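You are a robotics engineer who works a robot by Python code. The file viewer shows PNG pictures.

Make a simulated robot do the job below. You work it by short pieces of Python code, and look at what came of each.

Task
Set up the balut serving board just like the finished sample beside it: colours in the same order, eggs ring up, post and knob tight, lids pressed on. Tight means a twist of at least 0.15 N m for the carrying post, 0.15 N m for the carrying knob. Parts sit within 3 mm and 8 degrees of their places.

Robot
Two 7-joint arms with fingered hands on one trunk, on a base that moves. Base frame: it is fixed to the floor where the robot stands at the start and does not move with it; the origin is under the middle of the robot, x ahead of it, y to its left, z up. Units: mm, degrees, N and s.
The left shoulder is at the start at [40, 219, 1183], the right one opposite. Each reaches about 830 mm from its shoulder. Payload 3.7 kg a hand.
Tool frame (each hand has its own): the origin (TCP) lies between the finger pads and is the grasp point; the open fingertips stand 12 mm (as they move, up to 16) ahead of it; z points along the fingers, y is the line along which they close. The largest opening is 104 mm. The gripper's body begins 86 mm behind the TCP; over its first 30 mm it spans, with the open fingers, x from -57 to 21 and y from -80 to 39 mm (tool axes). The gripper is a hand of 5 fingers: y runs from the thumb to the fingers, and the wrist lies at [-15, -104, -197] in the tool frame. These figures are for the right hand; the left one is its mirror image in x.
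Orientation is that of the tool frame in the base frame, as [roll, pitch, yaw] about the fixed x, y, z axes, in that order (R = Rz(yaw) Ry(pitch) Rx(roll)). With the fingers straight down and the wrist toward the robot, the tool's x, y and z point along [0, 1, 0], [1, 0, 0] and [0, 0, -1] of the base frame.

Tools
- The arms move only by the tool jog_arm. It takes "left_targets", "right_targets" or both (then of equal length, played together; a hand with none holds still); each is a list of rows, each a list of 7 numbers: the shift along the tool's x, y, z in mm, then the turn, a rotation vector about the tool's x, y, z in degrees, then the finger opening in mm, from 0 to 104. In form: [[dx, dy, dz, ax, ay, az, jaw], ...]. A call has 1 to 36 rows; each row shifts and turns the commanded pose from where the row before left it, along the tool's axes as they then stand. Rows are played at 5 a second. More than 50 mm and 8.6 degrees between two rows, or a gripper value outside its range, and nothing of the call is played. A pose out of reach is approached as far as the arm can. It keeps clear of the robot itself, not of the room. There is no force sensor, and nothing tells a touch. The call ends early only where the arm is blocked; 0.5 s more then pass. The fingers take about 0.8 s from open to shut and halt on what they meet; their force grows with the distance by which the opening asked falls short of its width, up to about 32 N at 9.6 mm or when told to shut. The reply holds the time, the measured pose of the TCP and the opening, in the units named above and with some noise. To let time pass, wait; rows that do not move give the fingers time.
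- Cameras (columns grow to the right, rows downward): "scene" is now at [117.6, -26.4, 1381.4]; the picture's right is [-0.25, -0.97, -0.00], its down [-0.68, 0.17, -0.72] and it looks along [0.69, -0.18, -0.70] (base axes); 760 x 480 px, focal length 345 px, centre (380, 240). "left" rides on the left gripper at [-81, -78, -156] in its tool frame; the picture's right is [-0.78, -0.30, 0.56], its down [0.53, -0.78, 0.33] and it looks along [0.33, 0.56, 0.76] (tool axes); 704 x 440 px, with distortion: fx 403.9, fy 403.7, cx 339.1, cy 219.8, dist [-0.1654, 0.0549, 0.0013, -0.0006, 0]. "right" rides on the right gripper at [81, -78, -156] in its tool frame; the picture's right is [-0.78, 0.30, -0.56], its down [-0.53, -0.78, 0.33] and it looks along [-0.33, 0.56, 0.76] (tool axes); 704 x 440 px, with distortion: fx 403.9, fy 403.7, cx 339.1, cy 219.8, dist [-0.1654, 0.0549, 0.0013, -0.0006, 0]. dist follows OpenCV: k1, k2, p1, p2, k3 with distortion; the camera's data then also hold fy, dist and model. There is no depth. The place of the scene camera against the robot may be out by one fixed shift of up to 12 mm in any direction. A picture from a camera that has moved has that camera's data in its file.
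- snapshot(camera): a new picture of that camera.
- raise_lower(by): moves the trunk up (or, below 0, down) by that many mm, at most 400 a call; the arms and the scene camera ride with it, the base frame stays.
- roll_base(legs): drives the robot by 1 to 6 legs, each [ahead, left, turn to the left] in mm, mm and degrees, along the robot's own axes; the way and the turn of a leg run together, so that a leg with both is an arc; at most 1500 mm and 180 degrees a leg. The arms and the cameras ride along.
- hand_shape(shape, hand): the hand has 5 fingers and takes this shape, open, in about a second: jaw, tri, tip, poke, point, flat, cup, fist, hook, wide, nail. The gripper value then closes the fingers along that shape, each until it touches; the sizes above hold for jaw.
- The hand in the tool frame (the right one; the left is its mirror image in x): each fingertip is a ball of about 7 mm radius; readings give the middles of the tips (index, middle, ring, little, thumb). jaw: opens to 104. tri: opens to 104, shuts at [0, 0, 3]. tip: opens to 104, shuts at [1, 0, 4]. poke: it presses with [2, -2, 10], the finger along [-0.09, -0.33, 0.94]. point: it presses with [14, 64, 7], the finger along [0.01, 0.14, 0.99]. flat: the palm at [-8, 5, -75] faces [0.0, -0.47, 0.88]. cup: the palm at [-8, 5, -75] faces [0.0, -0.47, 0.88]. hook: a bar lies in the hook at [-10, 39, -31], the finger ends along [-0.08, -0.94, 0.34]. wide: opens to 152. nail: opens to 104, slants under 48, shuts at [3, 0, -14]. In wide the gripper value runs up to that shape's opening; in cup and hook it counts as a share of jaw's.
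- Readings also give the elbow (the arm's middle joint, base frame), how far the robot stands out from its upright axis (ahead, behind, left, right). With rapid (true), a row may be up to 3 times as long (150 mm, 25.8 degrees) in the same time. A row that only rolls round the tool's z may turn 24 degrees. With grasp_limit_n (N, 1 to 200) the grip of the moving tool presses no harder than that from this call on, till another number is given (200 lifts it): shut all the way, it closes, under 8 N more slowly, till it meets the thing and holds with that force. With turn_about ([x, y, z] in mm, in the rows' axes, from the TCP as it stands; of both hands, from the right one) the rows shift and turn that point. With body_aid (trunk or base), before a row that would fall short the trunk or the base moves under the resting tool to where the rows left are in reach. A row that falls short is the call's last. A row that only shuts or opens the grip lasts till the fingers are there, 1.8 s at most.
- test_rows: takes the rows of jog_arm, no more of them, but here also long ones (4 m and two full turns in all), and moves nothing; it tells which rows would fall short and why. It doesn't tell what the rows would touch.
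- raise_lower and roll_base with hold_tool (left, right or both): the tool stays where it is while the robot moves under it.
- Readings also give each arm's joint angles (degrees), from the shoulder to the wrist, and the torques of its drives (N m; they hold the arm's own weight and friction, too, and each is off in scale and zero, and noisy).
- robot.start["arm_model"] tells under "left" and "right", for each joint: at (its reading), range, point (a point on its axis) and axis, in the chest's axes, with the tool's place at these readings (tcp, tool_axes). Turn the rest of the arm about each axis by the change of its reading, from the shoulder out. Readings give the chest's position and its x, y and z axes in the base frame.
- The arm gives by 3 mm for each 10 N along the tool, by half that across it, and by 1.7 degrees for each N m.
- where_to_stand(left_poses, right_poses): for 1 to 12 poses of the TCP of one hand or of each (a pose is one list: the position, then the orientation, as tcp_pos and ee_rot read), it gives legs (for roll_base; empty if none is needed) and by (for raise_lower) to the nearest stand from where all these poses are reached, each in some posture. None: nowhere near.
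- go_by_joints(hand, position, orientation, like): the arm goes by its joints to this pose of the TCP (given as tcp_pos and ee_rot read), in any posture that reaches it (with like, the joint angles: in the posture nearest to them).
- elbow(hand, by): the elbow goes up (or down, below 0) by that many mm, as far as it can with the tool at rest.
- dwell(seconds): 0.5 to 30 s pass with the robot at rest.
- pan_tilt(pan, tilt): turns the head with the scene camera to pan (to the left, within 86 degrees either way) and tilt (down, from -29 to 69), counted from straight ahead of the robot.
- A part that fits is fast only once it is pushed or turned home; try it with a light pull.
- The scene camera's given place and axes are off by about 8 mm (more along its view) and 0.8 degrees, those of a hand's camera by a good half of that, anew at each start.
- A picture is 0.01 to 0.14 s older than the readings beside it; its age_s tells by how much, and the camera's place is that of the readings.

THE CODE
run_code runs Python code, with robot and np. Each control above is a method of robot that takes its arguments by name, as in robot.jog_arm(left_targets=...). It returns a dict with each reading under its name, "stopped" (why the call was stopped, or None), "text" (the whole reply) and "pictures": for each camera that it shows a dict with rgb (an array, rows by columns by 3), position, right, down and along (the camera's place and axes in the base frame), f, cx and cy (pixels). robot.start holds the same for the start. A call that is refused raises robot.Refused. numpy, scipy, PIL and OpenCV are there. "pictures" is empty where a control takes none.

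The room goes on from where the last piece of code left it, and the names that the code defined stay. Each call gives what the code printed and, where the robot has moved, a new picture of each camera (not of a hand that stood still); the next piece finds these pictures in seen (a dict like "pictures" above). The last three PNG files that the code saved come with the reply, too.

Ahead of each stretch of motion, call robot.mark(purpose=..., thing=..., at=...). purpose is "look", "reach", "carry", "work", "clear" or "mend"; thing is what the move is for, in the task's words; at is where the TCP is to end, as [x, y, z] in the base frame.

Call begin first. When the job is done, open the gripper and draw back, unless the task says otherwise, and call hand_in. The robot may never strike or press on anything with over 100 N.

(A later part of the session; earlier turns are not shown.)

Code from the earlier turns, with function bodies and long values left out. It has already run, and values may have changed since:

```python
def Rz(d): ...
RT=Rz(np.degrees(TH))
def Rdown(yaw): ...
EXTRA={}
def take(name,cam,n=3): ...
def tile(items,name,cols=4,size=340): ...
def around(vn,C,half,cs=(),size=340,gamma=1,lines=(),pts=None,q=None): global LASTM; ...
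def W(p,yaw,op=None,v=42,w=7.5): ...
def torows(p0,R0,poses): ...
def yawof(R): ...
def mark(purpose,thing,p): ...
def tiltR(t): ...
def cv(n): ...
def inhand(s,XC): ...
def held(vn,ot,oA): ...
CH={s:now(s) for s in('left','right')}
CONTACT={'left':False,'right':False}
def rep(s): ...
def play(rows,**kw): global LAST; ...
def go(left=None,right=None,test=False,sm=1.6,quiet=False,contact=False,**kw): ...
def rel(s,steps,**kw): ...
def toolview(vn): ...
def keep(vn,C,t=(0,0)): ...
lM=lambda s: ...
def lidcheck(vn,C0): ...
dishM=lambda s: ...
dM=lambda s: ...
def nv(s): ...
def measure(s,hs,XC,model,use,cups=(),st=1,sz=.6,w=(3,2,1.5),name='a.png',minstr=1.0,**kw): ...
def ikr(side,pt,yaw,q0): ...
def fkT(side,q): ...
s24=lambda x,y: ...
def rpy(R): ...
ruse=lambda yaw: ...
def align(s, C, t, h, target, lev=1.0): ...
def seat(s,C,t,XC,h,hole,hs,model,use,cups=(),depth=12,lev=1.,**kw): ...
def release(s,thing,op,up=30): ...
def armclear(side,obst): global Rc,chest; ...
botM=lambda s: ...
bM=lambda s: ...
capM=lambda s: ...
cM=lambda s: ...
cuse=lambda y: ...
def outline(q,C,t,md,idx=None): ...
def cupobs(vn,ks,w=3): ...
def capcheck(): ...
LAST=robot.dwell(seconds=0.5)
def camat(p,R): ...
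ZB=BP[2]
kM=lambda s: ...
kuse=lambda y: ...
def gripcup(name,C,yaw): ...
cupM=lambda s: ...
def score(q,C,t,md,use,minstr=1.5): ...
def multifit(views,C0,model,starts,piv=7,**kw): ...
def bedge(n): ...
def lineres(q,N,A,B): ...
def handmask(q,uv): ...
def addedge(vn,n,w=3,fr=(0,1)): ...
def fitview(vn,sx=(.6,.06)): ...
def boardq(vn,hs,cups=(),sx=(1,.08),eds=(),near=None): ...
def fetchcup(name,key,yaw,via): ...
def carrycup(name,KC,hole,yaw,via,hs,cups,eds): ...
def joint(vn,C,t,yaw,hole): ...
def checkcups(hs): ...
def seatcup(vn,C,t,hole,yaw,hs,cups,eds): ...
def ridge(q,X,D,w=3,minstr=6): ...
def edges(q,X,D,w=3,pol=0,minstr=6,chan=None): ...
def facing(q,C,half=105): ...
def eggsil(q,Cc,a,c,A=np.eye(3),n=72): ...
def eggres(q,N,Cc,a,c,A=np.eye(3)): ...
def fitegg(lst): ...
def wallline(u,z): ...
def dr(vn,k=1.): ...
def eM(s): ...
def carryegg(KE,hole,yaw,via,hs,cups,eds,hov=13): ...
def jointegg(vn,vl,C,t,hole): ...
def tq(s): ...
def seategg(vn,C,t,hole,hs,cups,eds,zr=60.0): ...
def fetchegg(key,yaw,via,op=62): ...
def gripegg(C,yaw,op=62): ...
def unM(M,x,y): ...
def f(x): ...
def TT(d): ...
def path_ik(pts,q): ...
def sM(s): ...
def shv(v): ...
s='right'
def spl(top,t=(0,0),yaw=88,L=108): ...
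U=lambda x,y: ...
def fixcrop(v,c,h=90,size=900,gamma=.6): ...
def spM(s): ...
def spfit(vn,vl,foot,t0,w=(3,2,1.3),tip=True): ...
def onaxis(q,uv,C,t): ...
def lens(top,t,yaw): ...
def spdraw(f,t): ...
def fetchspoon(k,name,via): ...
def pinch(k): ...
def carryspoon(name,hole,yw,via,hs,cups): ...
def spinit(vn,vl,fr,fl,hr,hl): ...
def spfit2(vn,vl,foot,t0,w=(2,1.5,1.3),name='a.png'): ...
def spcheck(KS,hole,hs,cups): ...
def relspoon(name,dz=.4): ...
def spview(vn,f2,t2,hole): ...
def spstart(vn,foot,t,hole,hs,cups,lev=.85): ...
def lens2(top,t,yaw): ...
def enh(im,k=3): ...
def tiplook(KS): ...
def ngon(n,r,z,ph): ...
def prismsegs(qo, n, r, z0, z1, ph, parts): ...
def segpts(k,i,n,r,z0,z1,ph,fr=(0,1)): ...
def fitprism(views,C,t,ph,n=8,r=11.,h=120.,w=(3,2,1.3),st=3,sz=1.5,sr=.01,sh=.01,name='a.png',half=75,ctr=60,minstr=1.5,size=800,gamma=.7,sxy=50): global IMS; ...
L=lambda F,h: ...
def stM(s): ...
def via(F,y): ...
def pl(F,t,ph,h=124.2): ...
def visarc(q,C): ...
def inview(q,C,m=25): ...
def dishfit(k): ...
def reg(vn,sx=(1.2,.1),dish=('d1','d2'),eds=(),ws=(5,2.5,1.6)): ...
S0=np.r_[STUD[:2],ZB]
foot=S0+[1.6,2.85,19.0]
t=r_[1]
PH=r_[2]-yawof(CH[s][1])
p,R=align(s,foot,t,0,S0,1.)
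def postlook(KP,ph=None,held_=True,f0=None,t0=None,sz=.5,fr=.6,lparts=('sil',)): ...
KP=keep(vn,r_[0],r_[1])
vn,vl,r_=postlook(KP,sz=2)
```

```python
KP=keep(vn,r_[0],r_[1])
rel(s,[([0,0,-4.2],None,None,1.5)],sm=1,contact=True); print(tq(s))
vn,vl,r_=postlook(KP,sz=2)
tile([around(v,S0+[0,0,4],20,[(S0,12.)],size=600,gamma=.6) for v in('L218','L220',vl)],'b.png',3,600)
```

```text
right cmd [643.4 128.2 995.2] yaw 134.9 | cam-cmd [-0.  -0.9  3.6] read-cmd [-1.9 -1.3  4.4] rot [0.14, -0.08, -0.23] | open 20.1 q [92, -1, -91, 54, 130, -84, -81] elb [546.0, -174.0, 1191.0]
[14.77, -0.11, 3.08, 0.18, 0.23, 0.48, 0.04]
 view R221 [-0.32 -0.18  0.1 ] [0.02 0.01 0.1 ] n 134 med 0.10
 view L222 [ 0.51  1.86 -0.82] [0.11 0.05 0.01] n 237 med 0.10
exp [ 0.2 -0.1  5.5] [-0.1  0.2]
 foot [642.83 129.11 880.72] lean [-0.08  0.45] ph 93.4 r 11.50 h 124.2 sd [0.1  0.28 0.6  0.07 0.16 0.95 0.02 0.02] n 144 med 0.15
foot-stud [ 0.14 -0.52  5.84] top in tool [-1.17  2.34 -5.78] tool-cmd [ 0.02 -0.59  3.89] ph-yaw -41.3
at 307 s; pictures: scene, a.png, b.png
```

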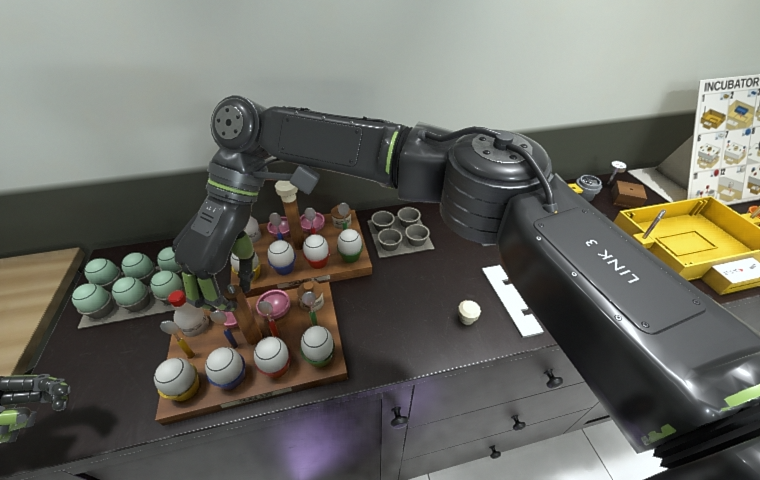

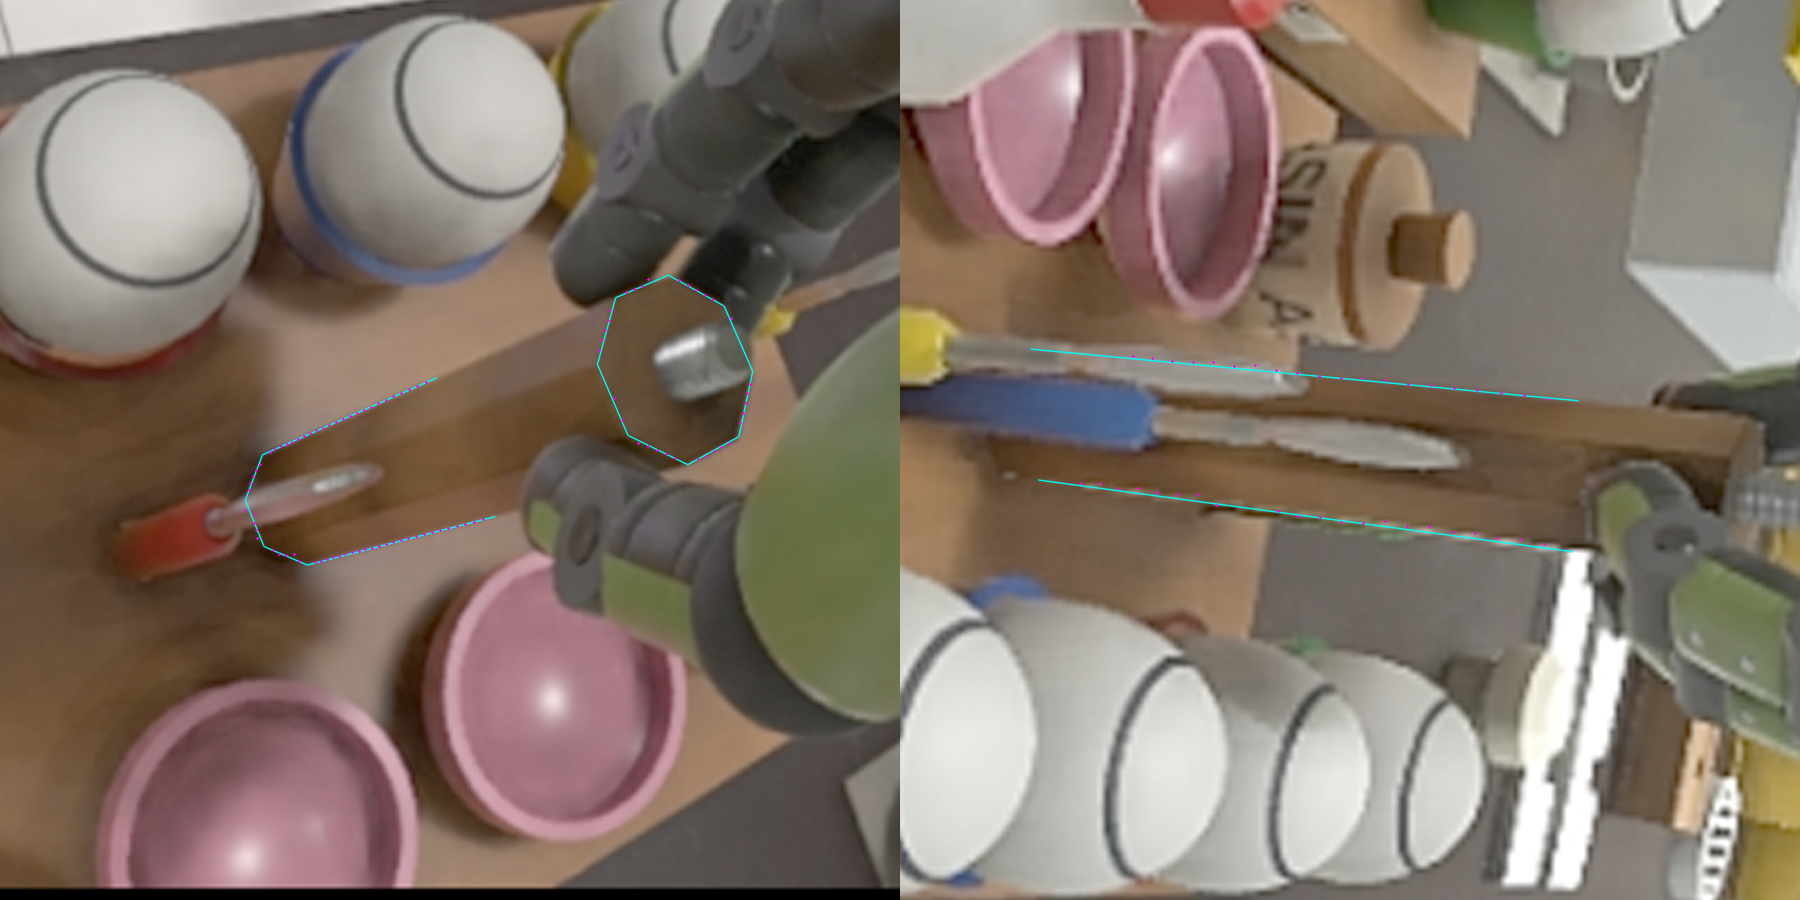

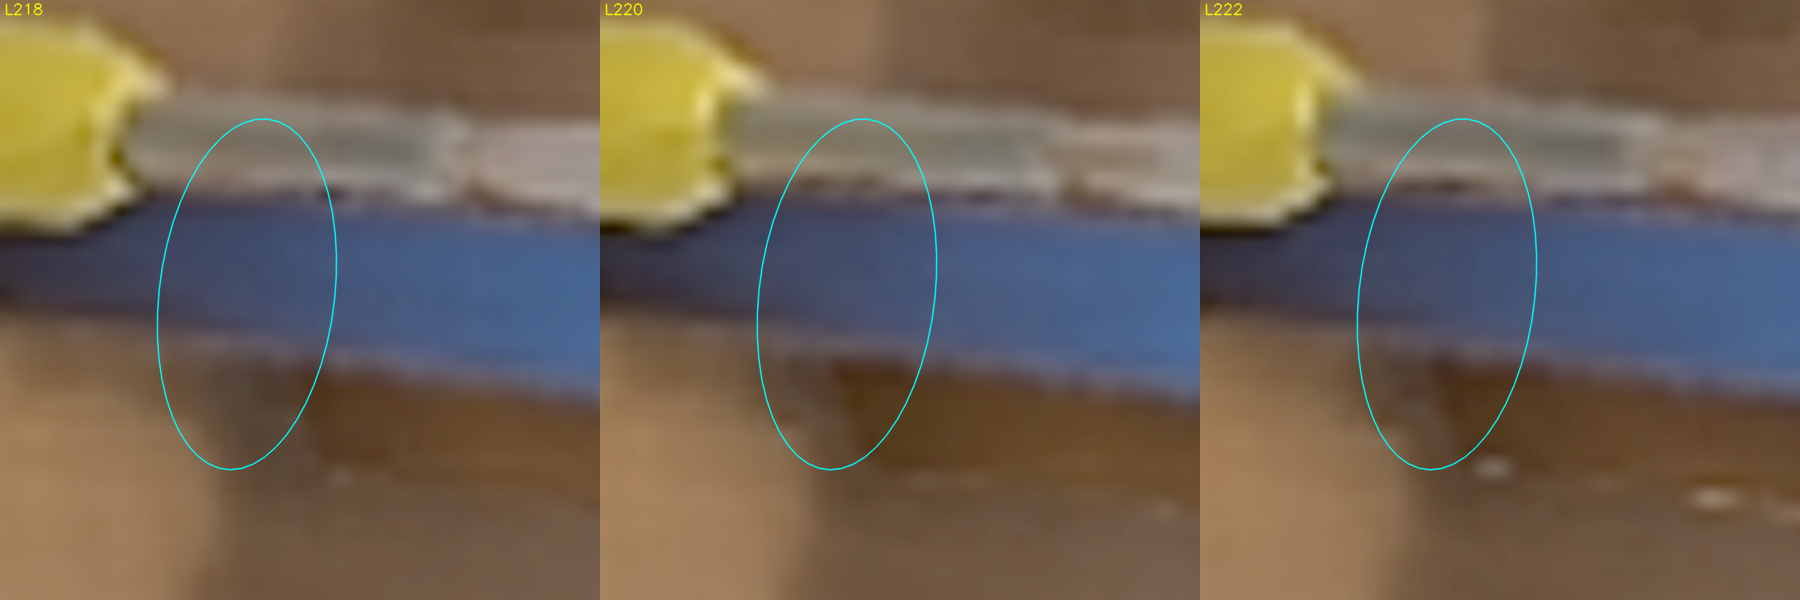

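```python
def turnw(ax,dyaw,dz=0,dxy=(0,0),op=None,w=8.,start=None,step=10):
    p0,R0_=start or CH['right']; n=max(int(np.ceil(abs(dyaw)/step)),1); ax=np.r_[ax[:2],0]; out=[]
    for k in range(1,n+1):
        f=k/n; Z=Rz(dyaw*f); out.append(W(ax+Z@(p0-ax)+np.r_[dxy,dz]*f,Z@R0_,op,w=w))
    return out
AX=np.array([642.66,130.2])
mark('work','carrying post',CH[s][0])
w=turnw(AX,-90,dz=.8,dxy=(.5,.5)); go(right=w,test=True); go(right=w,sm=1.2,contact=True); AX=AX+[.5,.5]; print(tq(s),LAST['right_fingertips'])
vn,vl,r_=postlook(KP,held_=False,f0=S0+[0,0,4.5],t0=[0,0],ph=93.4-90,sz=2)
```

```text
13 rows every row is in reach
right fingertips at the last pose, as now bent (base frame): [[660.0, 22.0, 993.0], [672.0, 8.0, 993.0], [663.0, -18.0, 1060.0], [668.0, -29.0, 1065.0], [640.0, -3.0, 993.0]]
right cmd [641.2 130.  996. ] yaw 44.9 | cam-cmd [-1.8 -0.5  1.6] read-cmd [-1.2 -1.1  1.6] rot [0.12, -0.06, 0.08] | open 20.7 q [116, 8, -117, 102, 76, -38, 62] elb [518.0, -227.0, 1312.0]
[13.98, 2.82, 3.9, -1.45, -0.23, 0.01, 0.23] [[8.9, 15.3, 2.9], [-9.2, 17.4, 3.0], [-24.1, -4.6, -64.1], [-37.1, -6.4, -70.6], [-0.3, -16.2, 1.6]]
 view R223 [ 0.46 -1.03 -0.03] [ 0.01 -0.03  0.07] n 109 med 0.12
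 view L224 [ 0.32  1.89 -0.47] [ 0.11  0.05 -0.01] n 236 med 0.10
 foot [642.69 129.57 880.52] lean [0.06 0.09] ph 4.9 r 11.50 h 124.2 sd [0.15 0.11 0.27 0.11 0.07 1.07 0.02 0.02] n 138 med 0.19
foot-stud [ 0.01 -0.06  5.64] top in tool [-1.12  2.24 -6.86] tool-cmd [-0.71 -0.89  1.81] ph-yaw -40.1
at 310 s; pictures: scene, right, a.png
```

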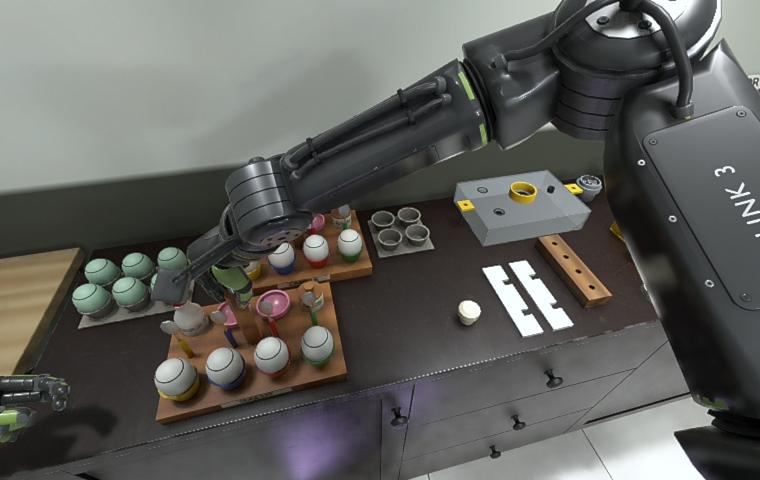

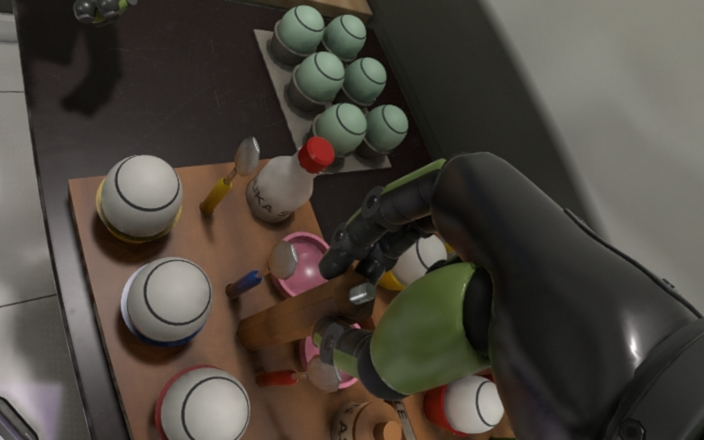

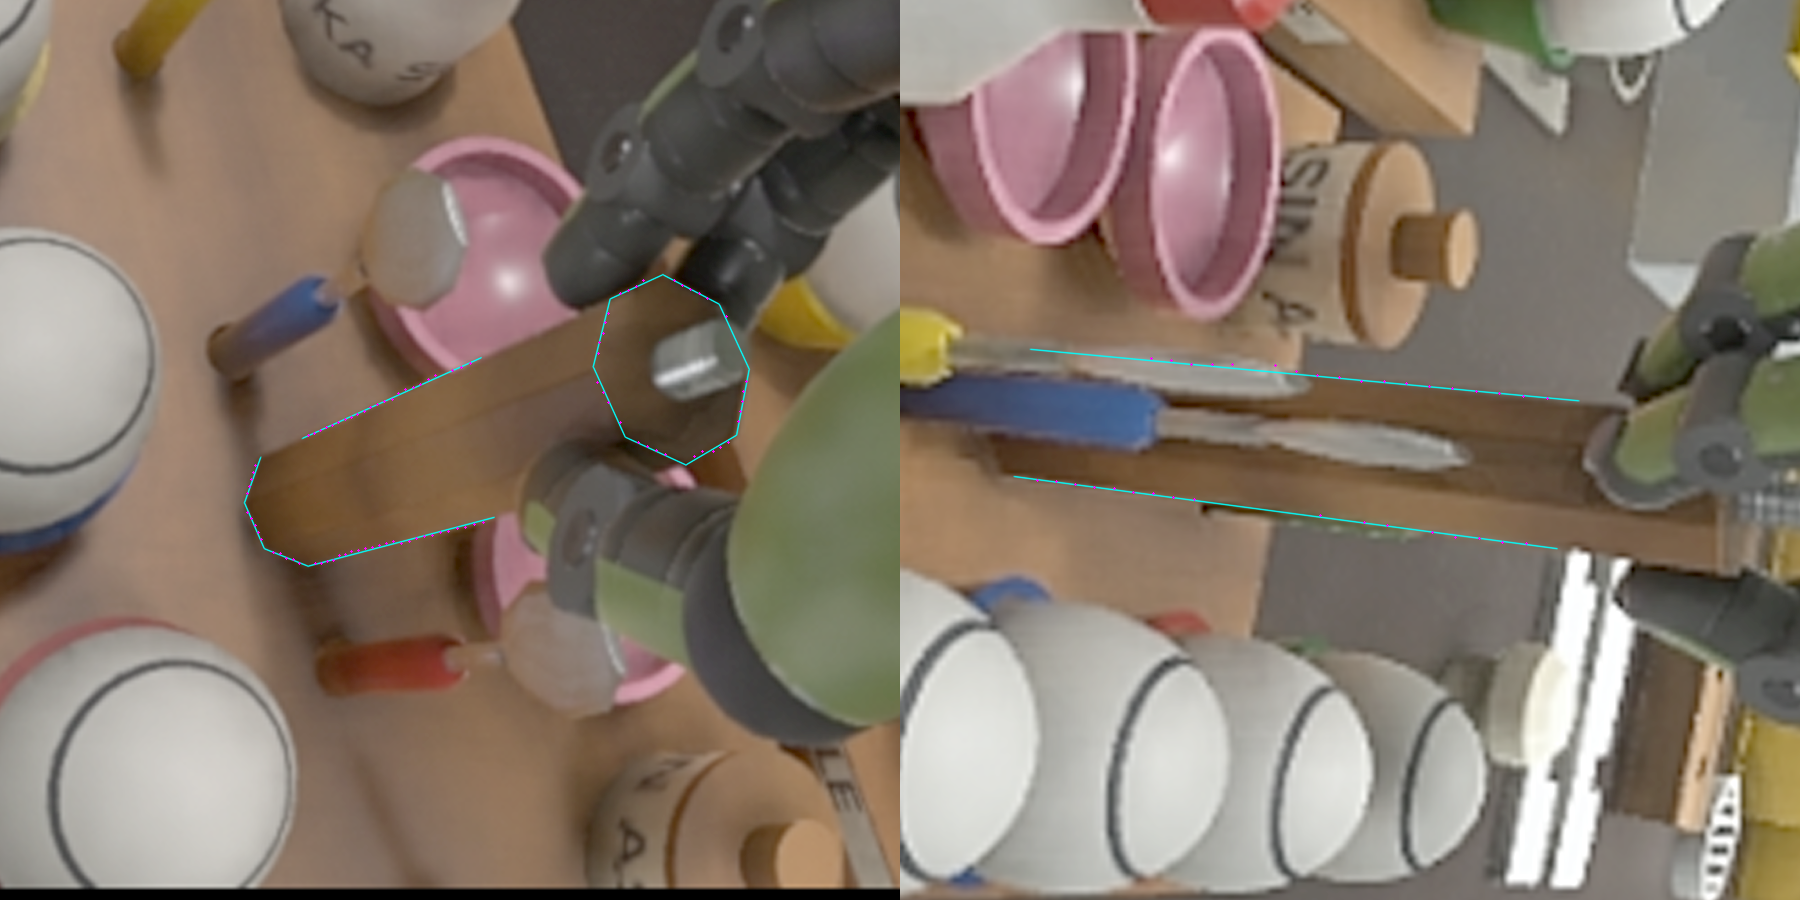

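```python
w=turnw(AX,-85,dz=0,dxy=(.5,.6)); go(right=w,test=True); go(right=w,sm=1.2,contact=True); AX=AX+[.5,.6]; print(tq(s),LAST['right_fingertips'])
vn,vl,r_=postlook(KP,held_=False,f0=S0+[0,0,5],t0=[0,0],ph=4.9-85,sz=2)
tile([around(v,S0+[0,0,4],20,[(S0,12.)],size=600,gamma=.6) for v in('L222','L224',vl)],'b.png',3,600)
```

```text
13 rows every row is in reach
right fingertips at the last pose, as now bent (base frame): [[672.0, 3.0, 993.0], [659.0, -9.0, 993.0], [632.0, -3.0, 1060.0], [621.0, -9.0, 1065.0], [645.0, 22.0, 994.0]]
right cmd [642.8 133.2 996. ] yaw -40.1 | cam-cmd [-1.3 -1.3  1.8] read-cmd [-0.8 -2.8  0.7] rot [-0.14, -0.46, 0.17] | open 20.3 q [100, -14, -99, 79, 72, -106, 129] elb [530.0, -104.0, 1234.0]
[13.03, 1.59, 4.12, -0.61, 0.02, 0.01, 0.2] [[8.5, 15.2, 2.3], [-9.5, 17.1, 3.1], [-24.1, -4.6, -64.1], [-37.1, -6.4, -70.6], [-0.3, -16.2, 1.6]]
 view R225 [-0.42 -1.13  1.67] [-0.08 -0.01 -0.07] n 68 med 0.27
 view L226 [ 0.64  1.96 -0.95] [ 0.1   0.06 -0.01] n 235 med 0.12
 foot [643.   127.95 879.26] lean [-0.26  0.68] ph -79.4 r 11.50 h 124.2 sd [0.1  0.4  0.94 0.08 0.21 1.01 0.02 0.02] n 121 med 0.12
foot-stud [ 0.32 -1.68  4.38] top in tool [-0.67  1.78 -3.66] tool-cmd [-1.18 -2.13  3.74] ph-yaw -39.3
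at 312 s; pictures: scene, right, a.png, b.png
```

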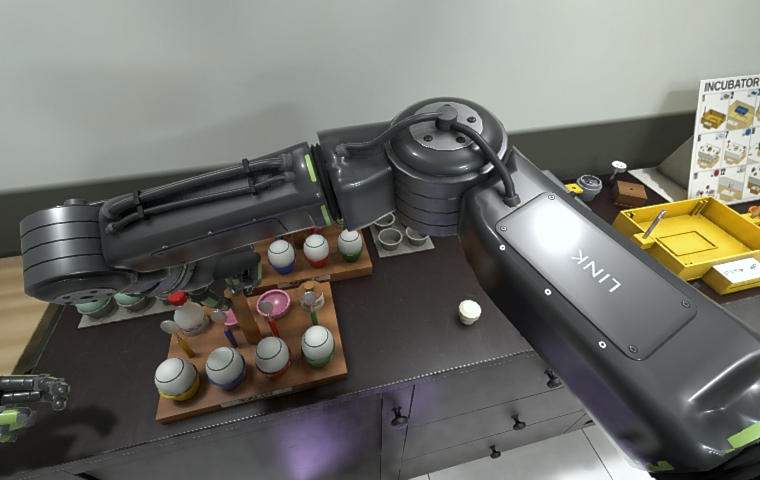

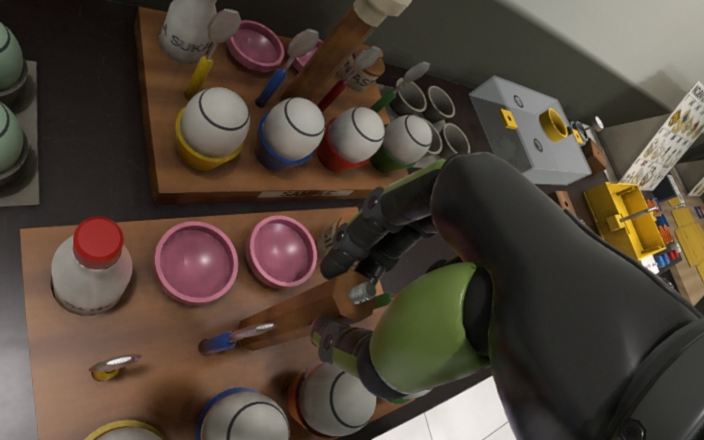

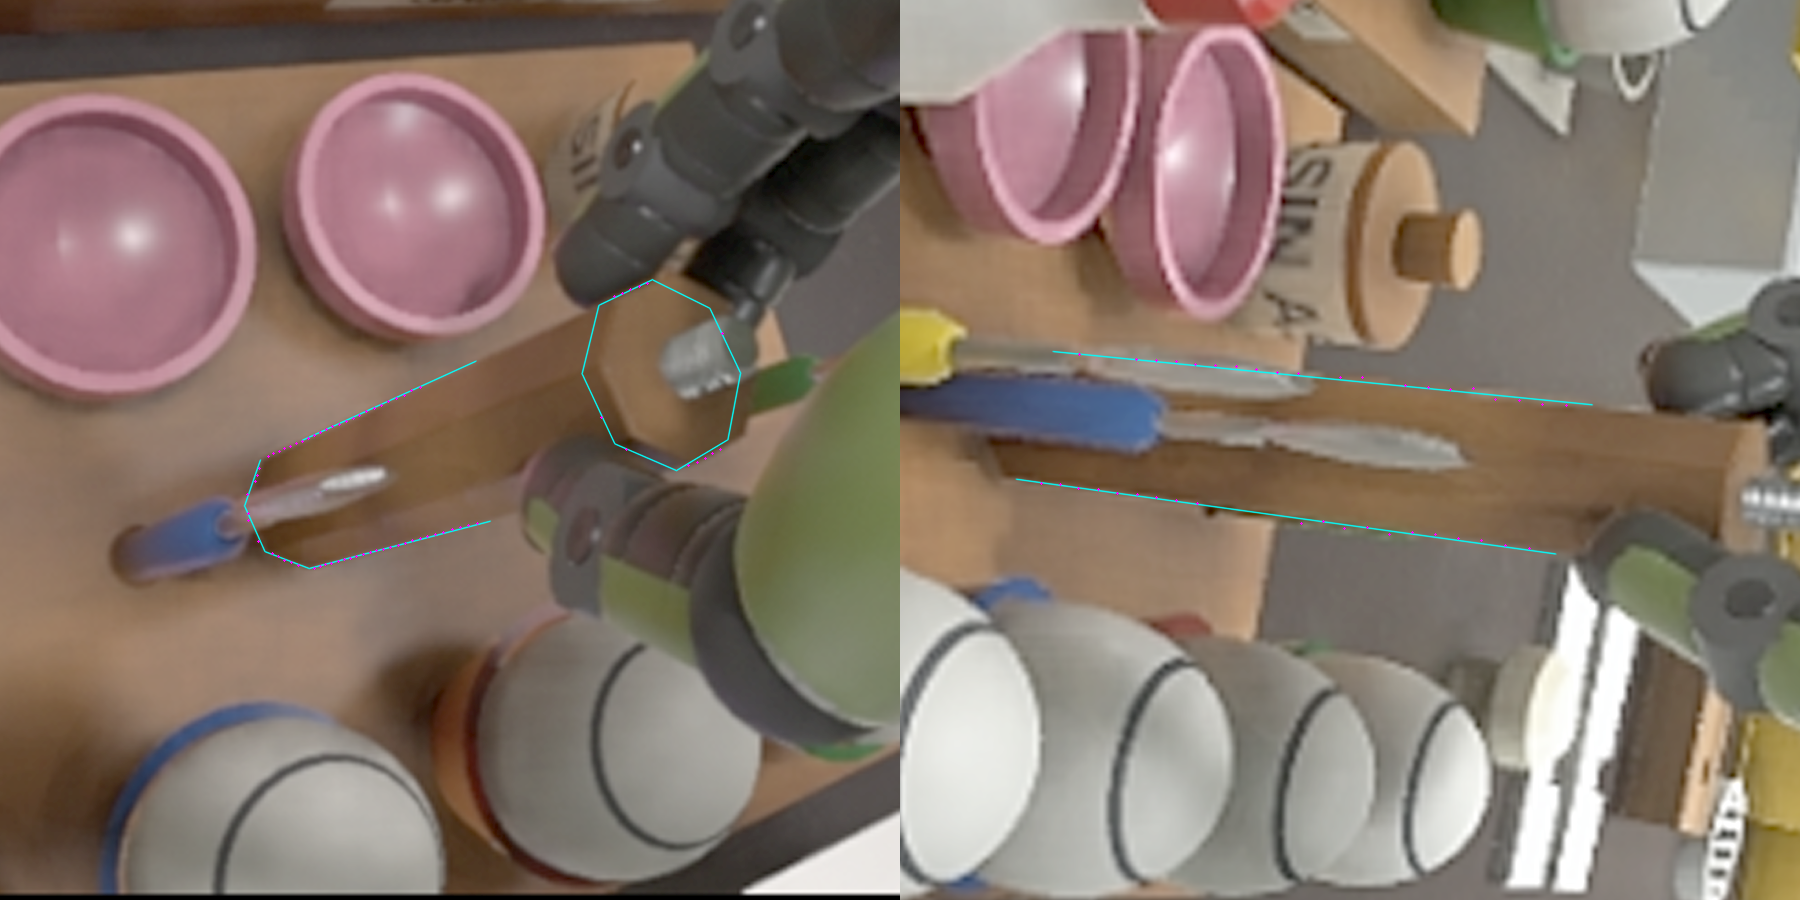

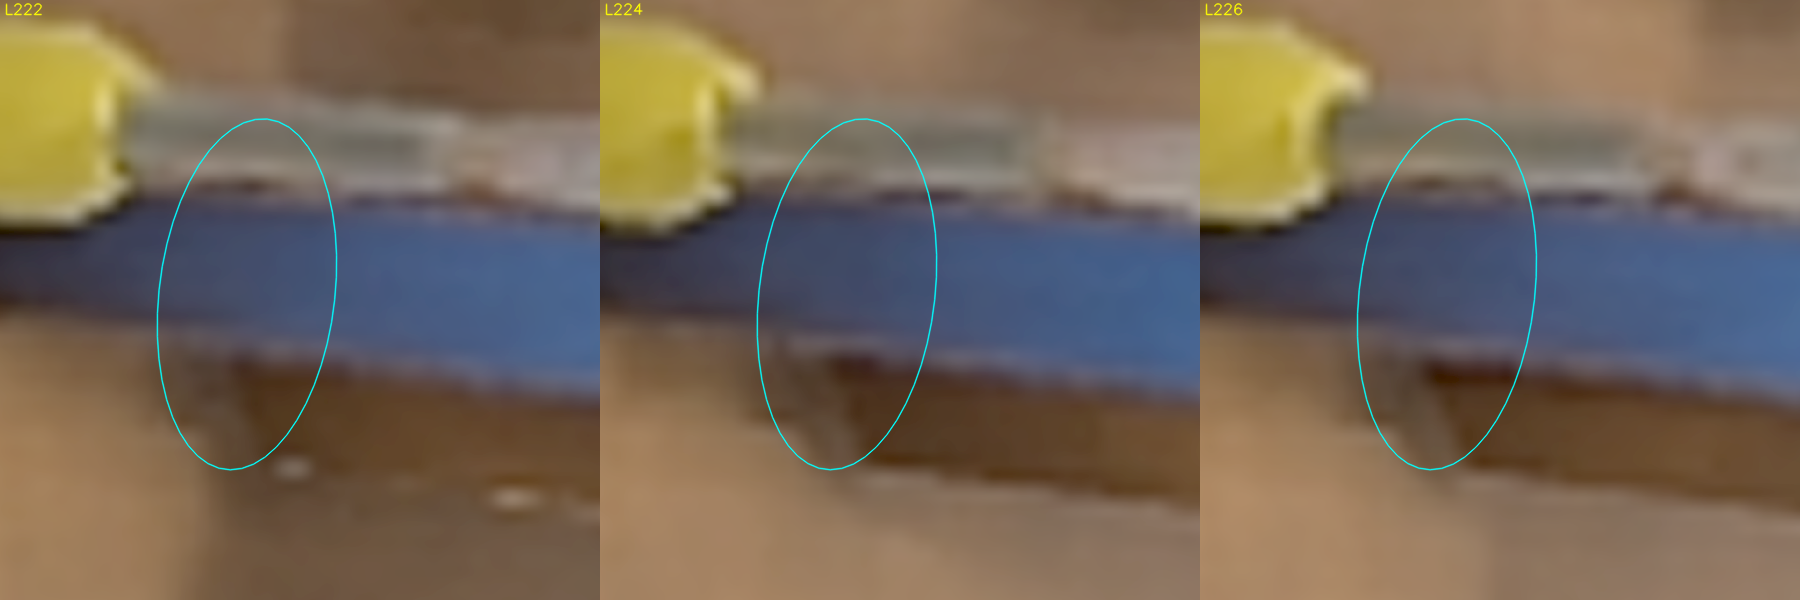

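```python
ims=[]
for v,ph in(('L220',93.3),('L222',93.4),('L224',4.9),('L226',-79.4)):
    ims.append(around(v,S0+[0,0,132],18,[(S0+[0,0,129.7+11],3)],lines=pl(S0+[0,0,5.5],(0,0),ph),size=480,gamma=.7))
for v,ph in(('L220',93.3),('L222',93.4),('L224',4.9),('L226',-79.4)):
    ims.append(around(v,S0+[-7,0,4],9,lines=pl(S0+[0,0,5.5],(0,0),ph)+pl(S0,(0,0),ph),size=480,gamma=.5))
tile(ims,'a.png',4,480)
SS=np.array([843.8,39.3,ZB])
ims=[around(v,SS+[0,0,10],32,lines=pl(SS,(0,0),0),size=480,gamma=.6) for v in('R133','R146','R148','R225')]+[around(v,SS+[0,0,135],32,lines=pl(SS,(0,0),0),size=480,gamma=.7) for v in('R172','R181','R190','R206')]
tile(ims,'b.png',4,480)
```

```text
at 312 s; pictures: a.png, b.png
```

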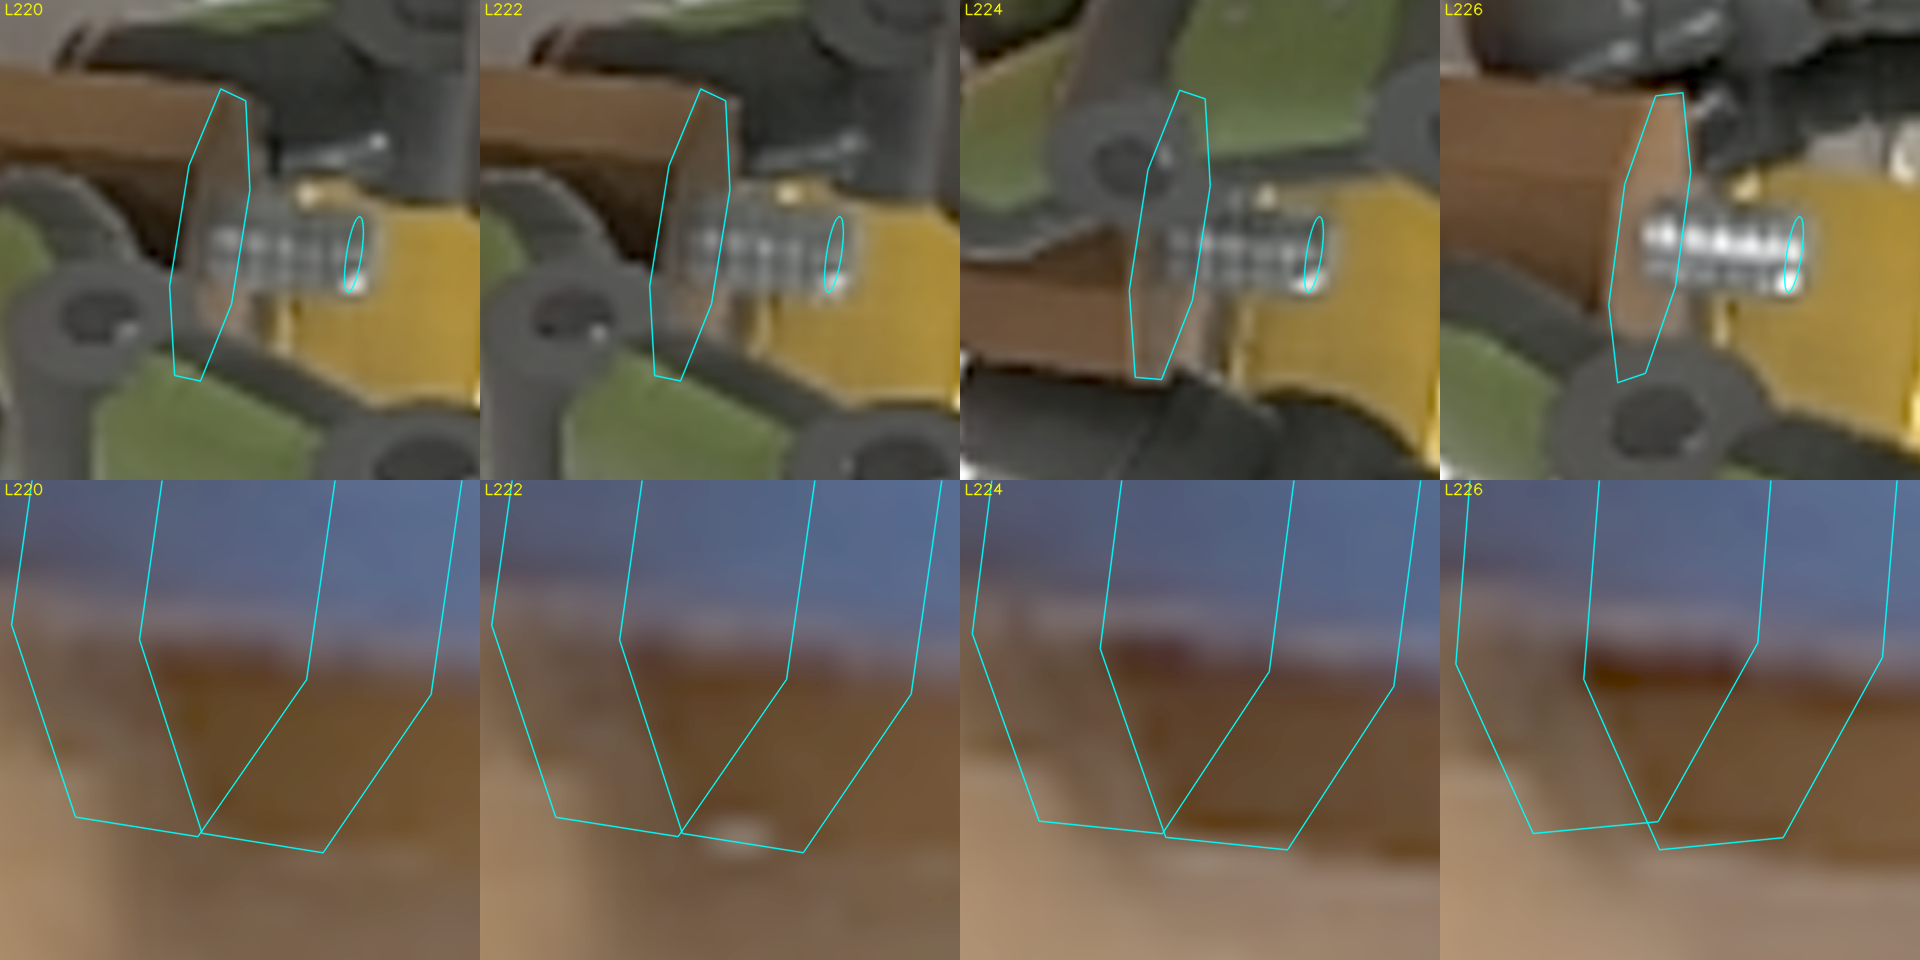

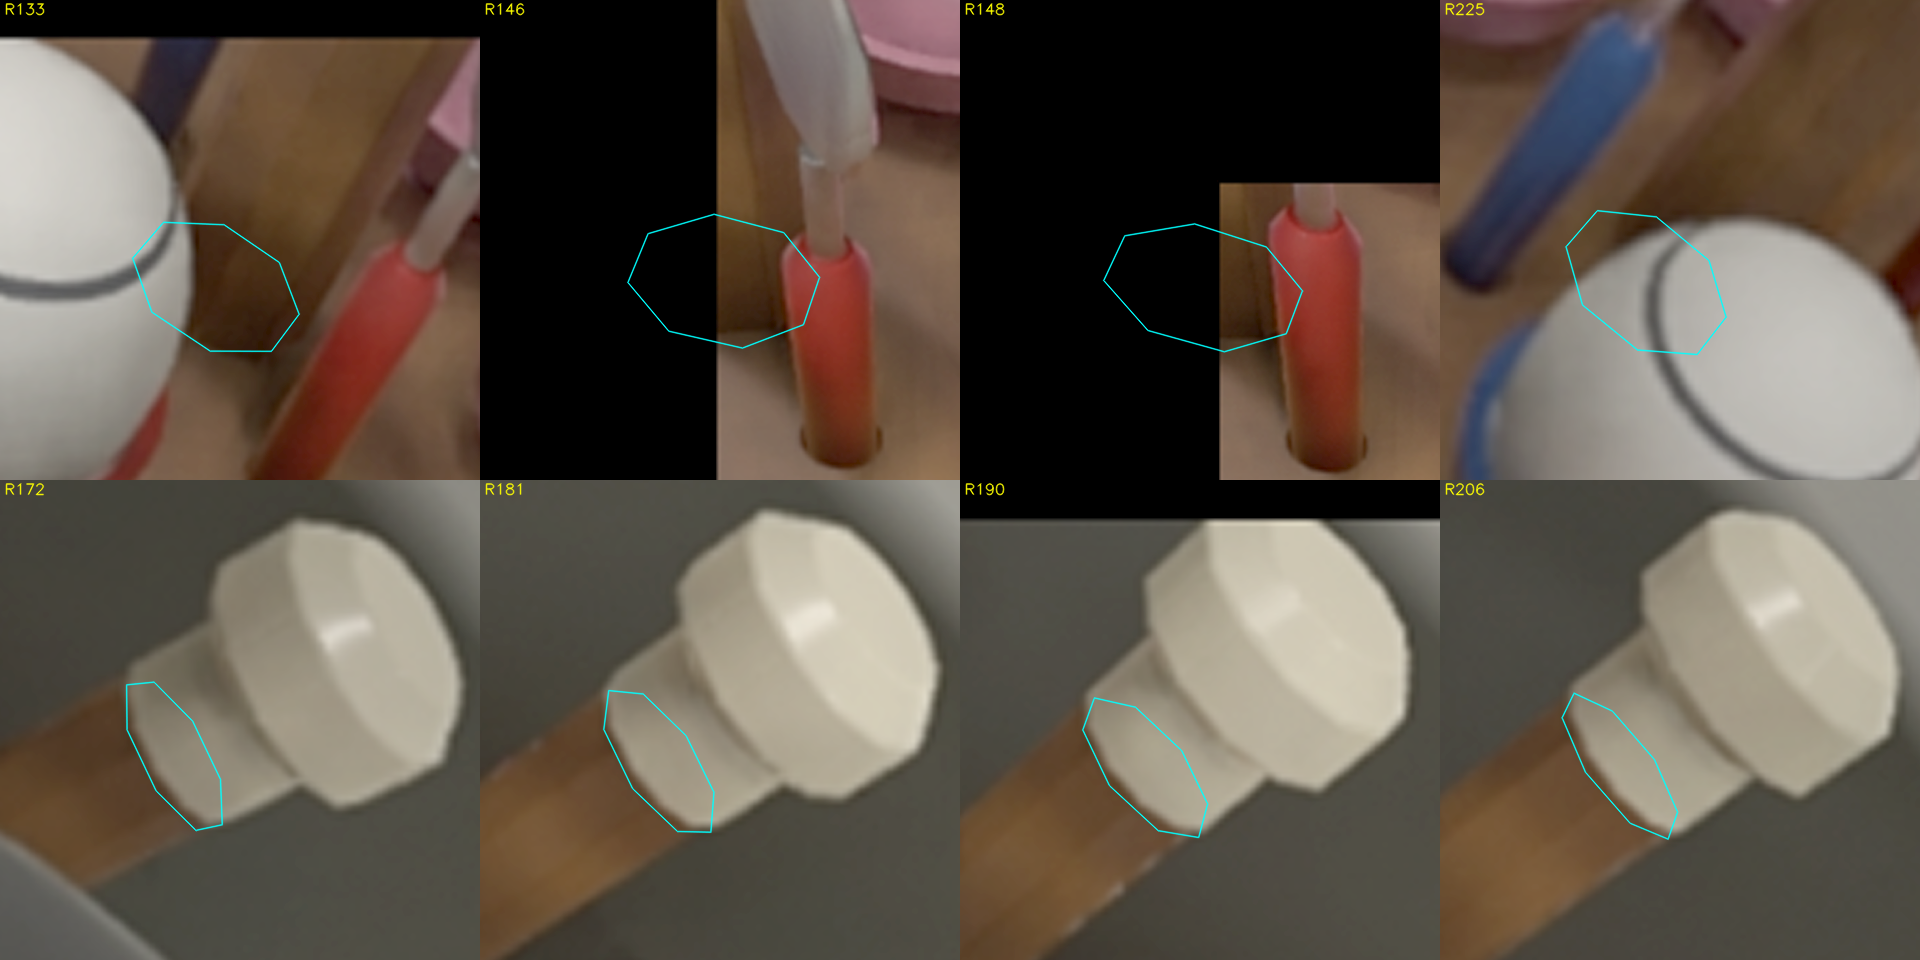

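```python
def AXy(y): return np.array([642.66,130.2])+(135-y)/175*np.array([1.,1.])
OFF=np.array([-.8,2.1,0])
def tpose(y,z,off=None):
    R=RT.T@Rdown(y); return np.r_[AXy(y),z]-R@(OFF if off is None else off),R
def rollback(y1,z,op=44,opc=30):
    s='right'; p0,R0_=CH[s]; y0=yawof(R0_); Ra=RT.T@Rdown(y0); pc=np.r_[AXy((y0+y1)/2),z]
    rows=torows(p0,R0_,[(p0,R0_,op-14),(p0,R0_,op),(pc,Ra,op)])
    d=y1-y0; prof=np.array([.35,.75]+[1]*max(int(np.ceil(d/19-2.2)),0)+[.75,.35]); prof=prof/prof.sum()*d
    rows+=[[0,0,0,0,0,-float(a),op] for a in prof]
    p1,R1=tpose(y1,z); rows+=torows(pc,RT.T@Rdown(y1),[(p1,R1,opc)])
    play({s:rows}); CONTACT[s]=False; rep(s)
def stroke(y1,z1,w=8.,**kw):
    s='right'; p0,R0_=CH[s]; y0=yawof(R0_); n=max(int(np.ceil(abs(y1-y0)/10)),1); off=R0_.T@(np.r_[AXy(y0),p0[2]]-p0)
    go(right=[W(*tpose(y0+(y1-y0)*k/n,p0[2]+(z1-p0[2])*k/n,off),w=w) for k in range(1,n+1)],sm=1.2,contact=True,**kw); print(tq(s),[LAST['right_fingertips'][i] for i in(0,1,4)])
def hlook(ph,z,name='a.png'):
    vl=nv('left'); take(vl,'left',4); reg(vl,eds=['left']); LH.append((vl,ph,z))
    tile([around(v,S0+[0,0,131],18,[(S0+[0,0,z_+135.2],3)],lines=pl(S0+[0,0,z_],(0,0),p_),size=480,gamma=.7) for v,p_,z_ in LH[-3:]]+[around(v,S0+[-7,0,4],9,lines=pl(S0+[0,0,z_],(0,0),p_)+pl(S0,(0,0),p_),size=480,gamma=.5) for v,p_,z_ in LH[-3:]],name,len(LH[-3:]),480)
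LH=[('L222',93.4,5.5),('L226',-79.4,5.5)]
mark('work','carrying post',tpose(-40,995)[0])
rollback(140,996.5)
vn,vl,r_=postlook(KP,held_=False,f0=S0+[0,0,5.2],t0=[0,0],ph=145.6,sz=1)
hlook(r_[2],5.5,'b.png')
```

```text
right cmd [643.7 128.2 996.5] yaw 140.0 | cam-cmd [-0.1 -1.2  0.7] read-cmd [-0.5 -2.6 -1.1] rot [-0.21, 0.04, -0.35] | open 35.3 q [89, -4, -84, 52, 122, -90, -84] elb [545.0, -159.0, 1180.0]
 view R227 [ 0.11 -0.28 -0.95] [ 0.01 -0.    0.12] n 128 med 0.08
 view L228 [ 0.82  1.4  -1.13] [ 0.12  0.08 -0.  ] n 232 med 0.10
 foot [642.91 128.88 880.7 ] lean [-0.1   0.31] ph 142.4 r 11.50 h 124.2 sd [0.08 0.28 0.57 0.07 0.16 0.71 0.02 0.02] n 146 med 0.13
foot-stud [ 0.23 -0.75  5.81] top in tool [-0.86  2.56 -8.48] tool-cmd [ 0.36 -1.01 -0.08] ph-yaw 2.6
 view L229 [ 0.82  1.4  -1.14] [ 0.12  0.08 -0.  ] n 231 med 0.10
at 317 s; pictures: scene, right, a.png, b.png
```

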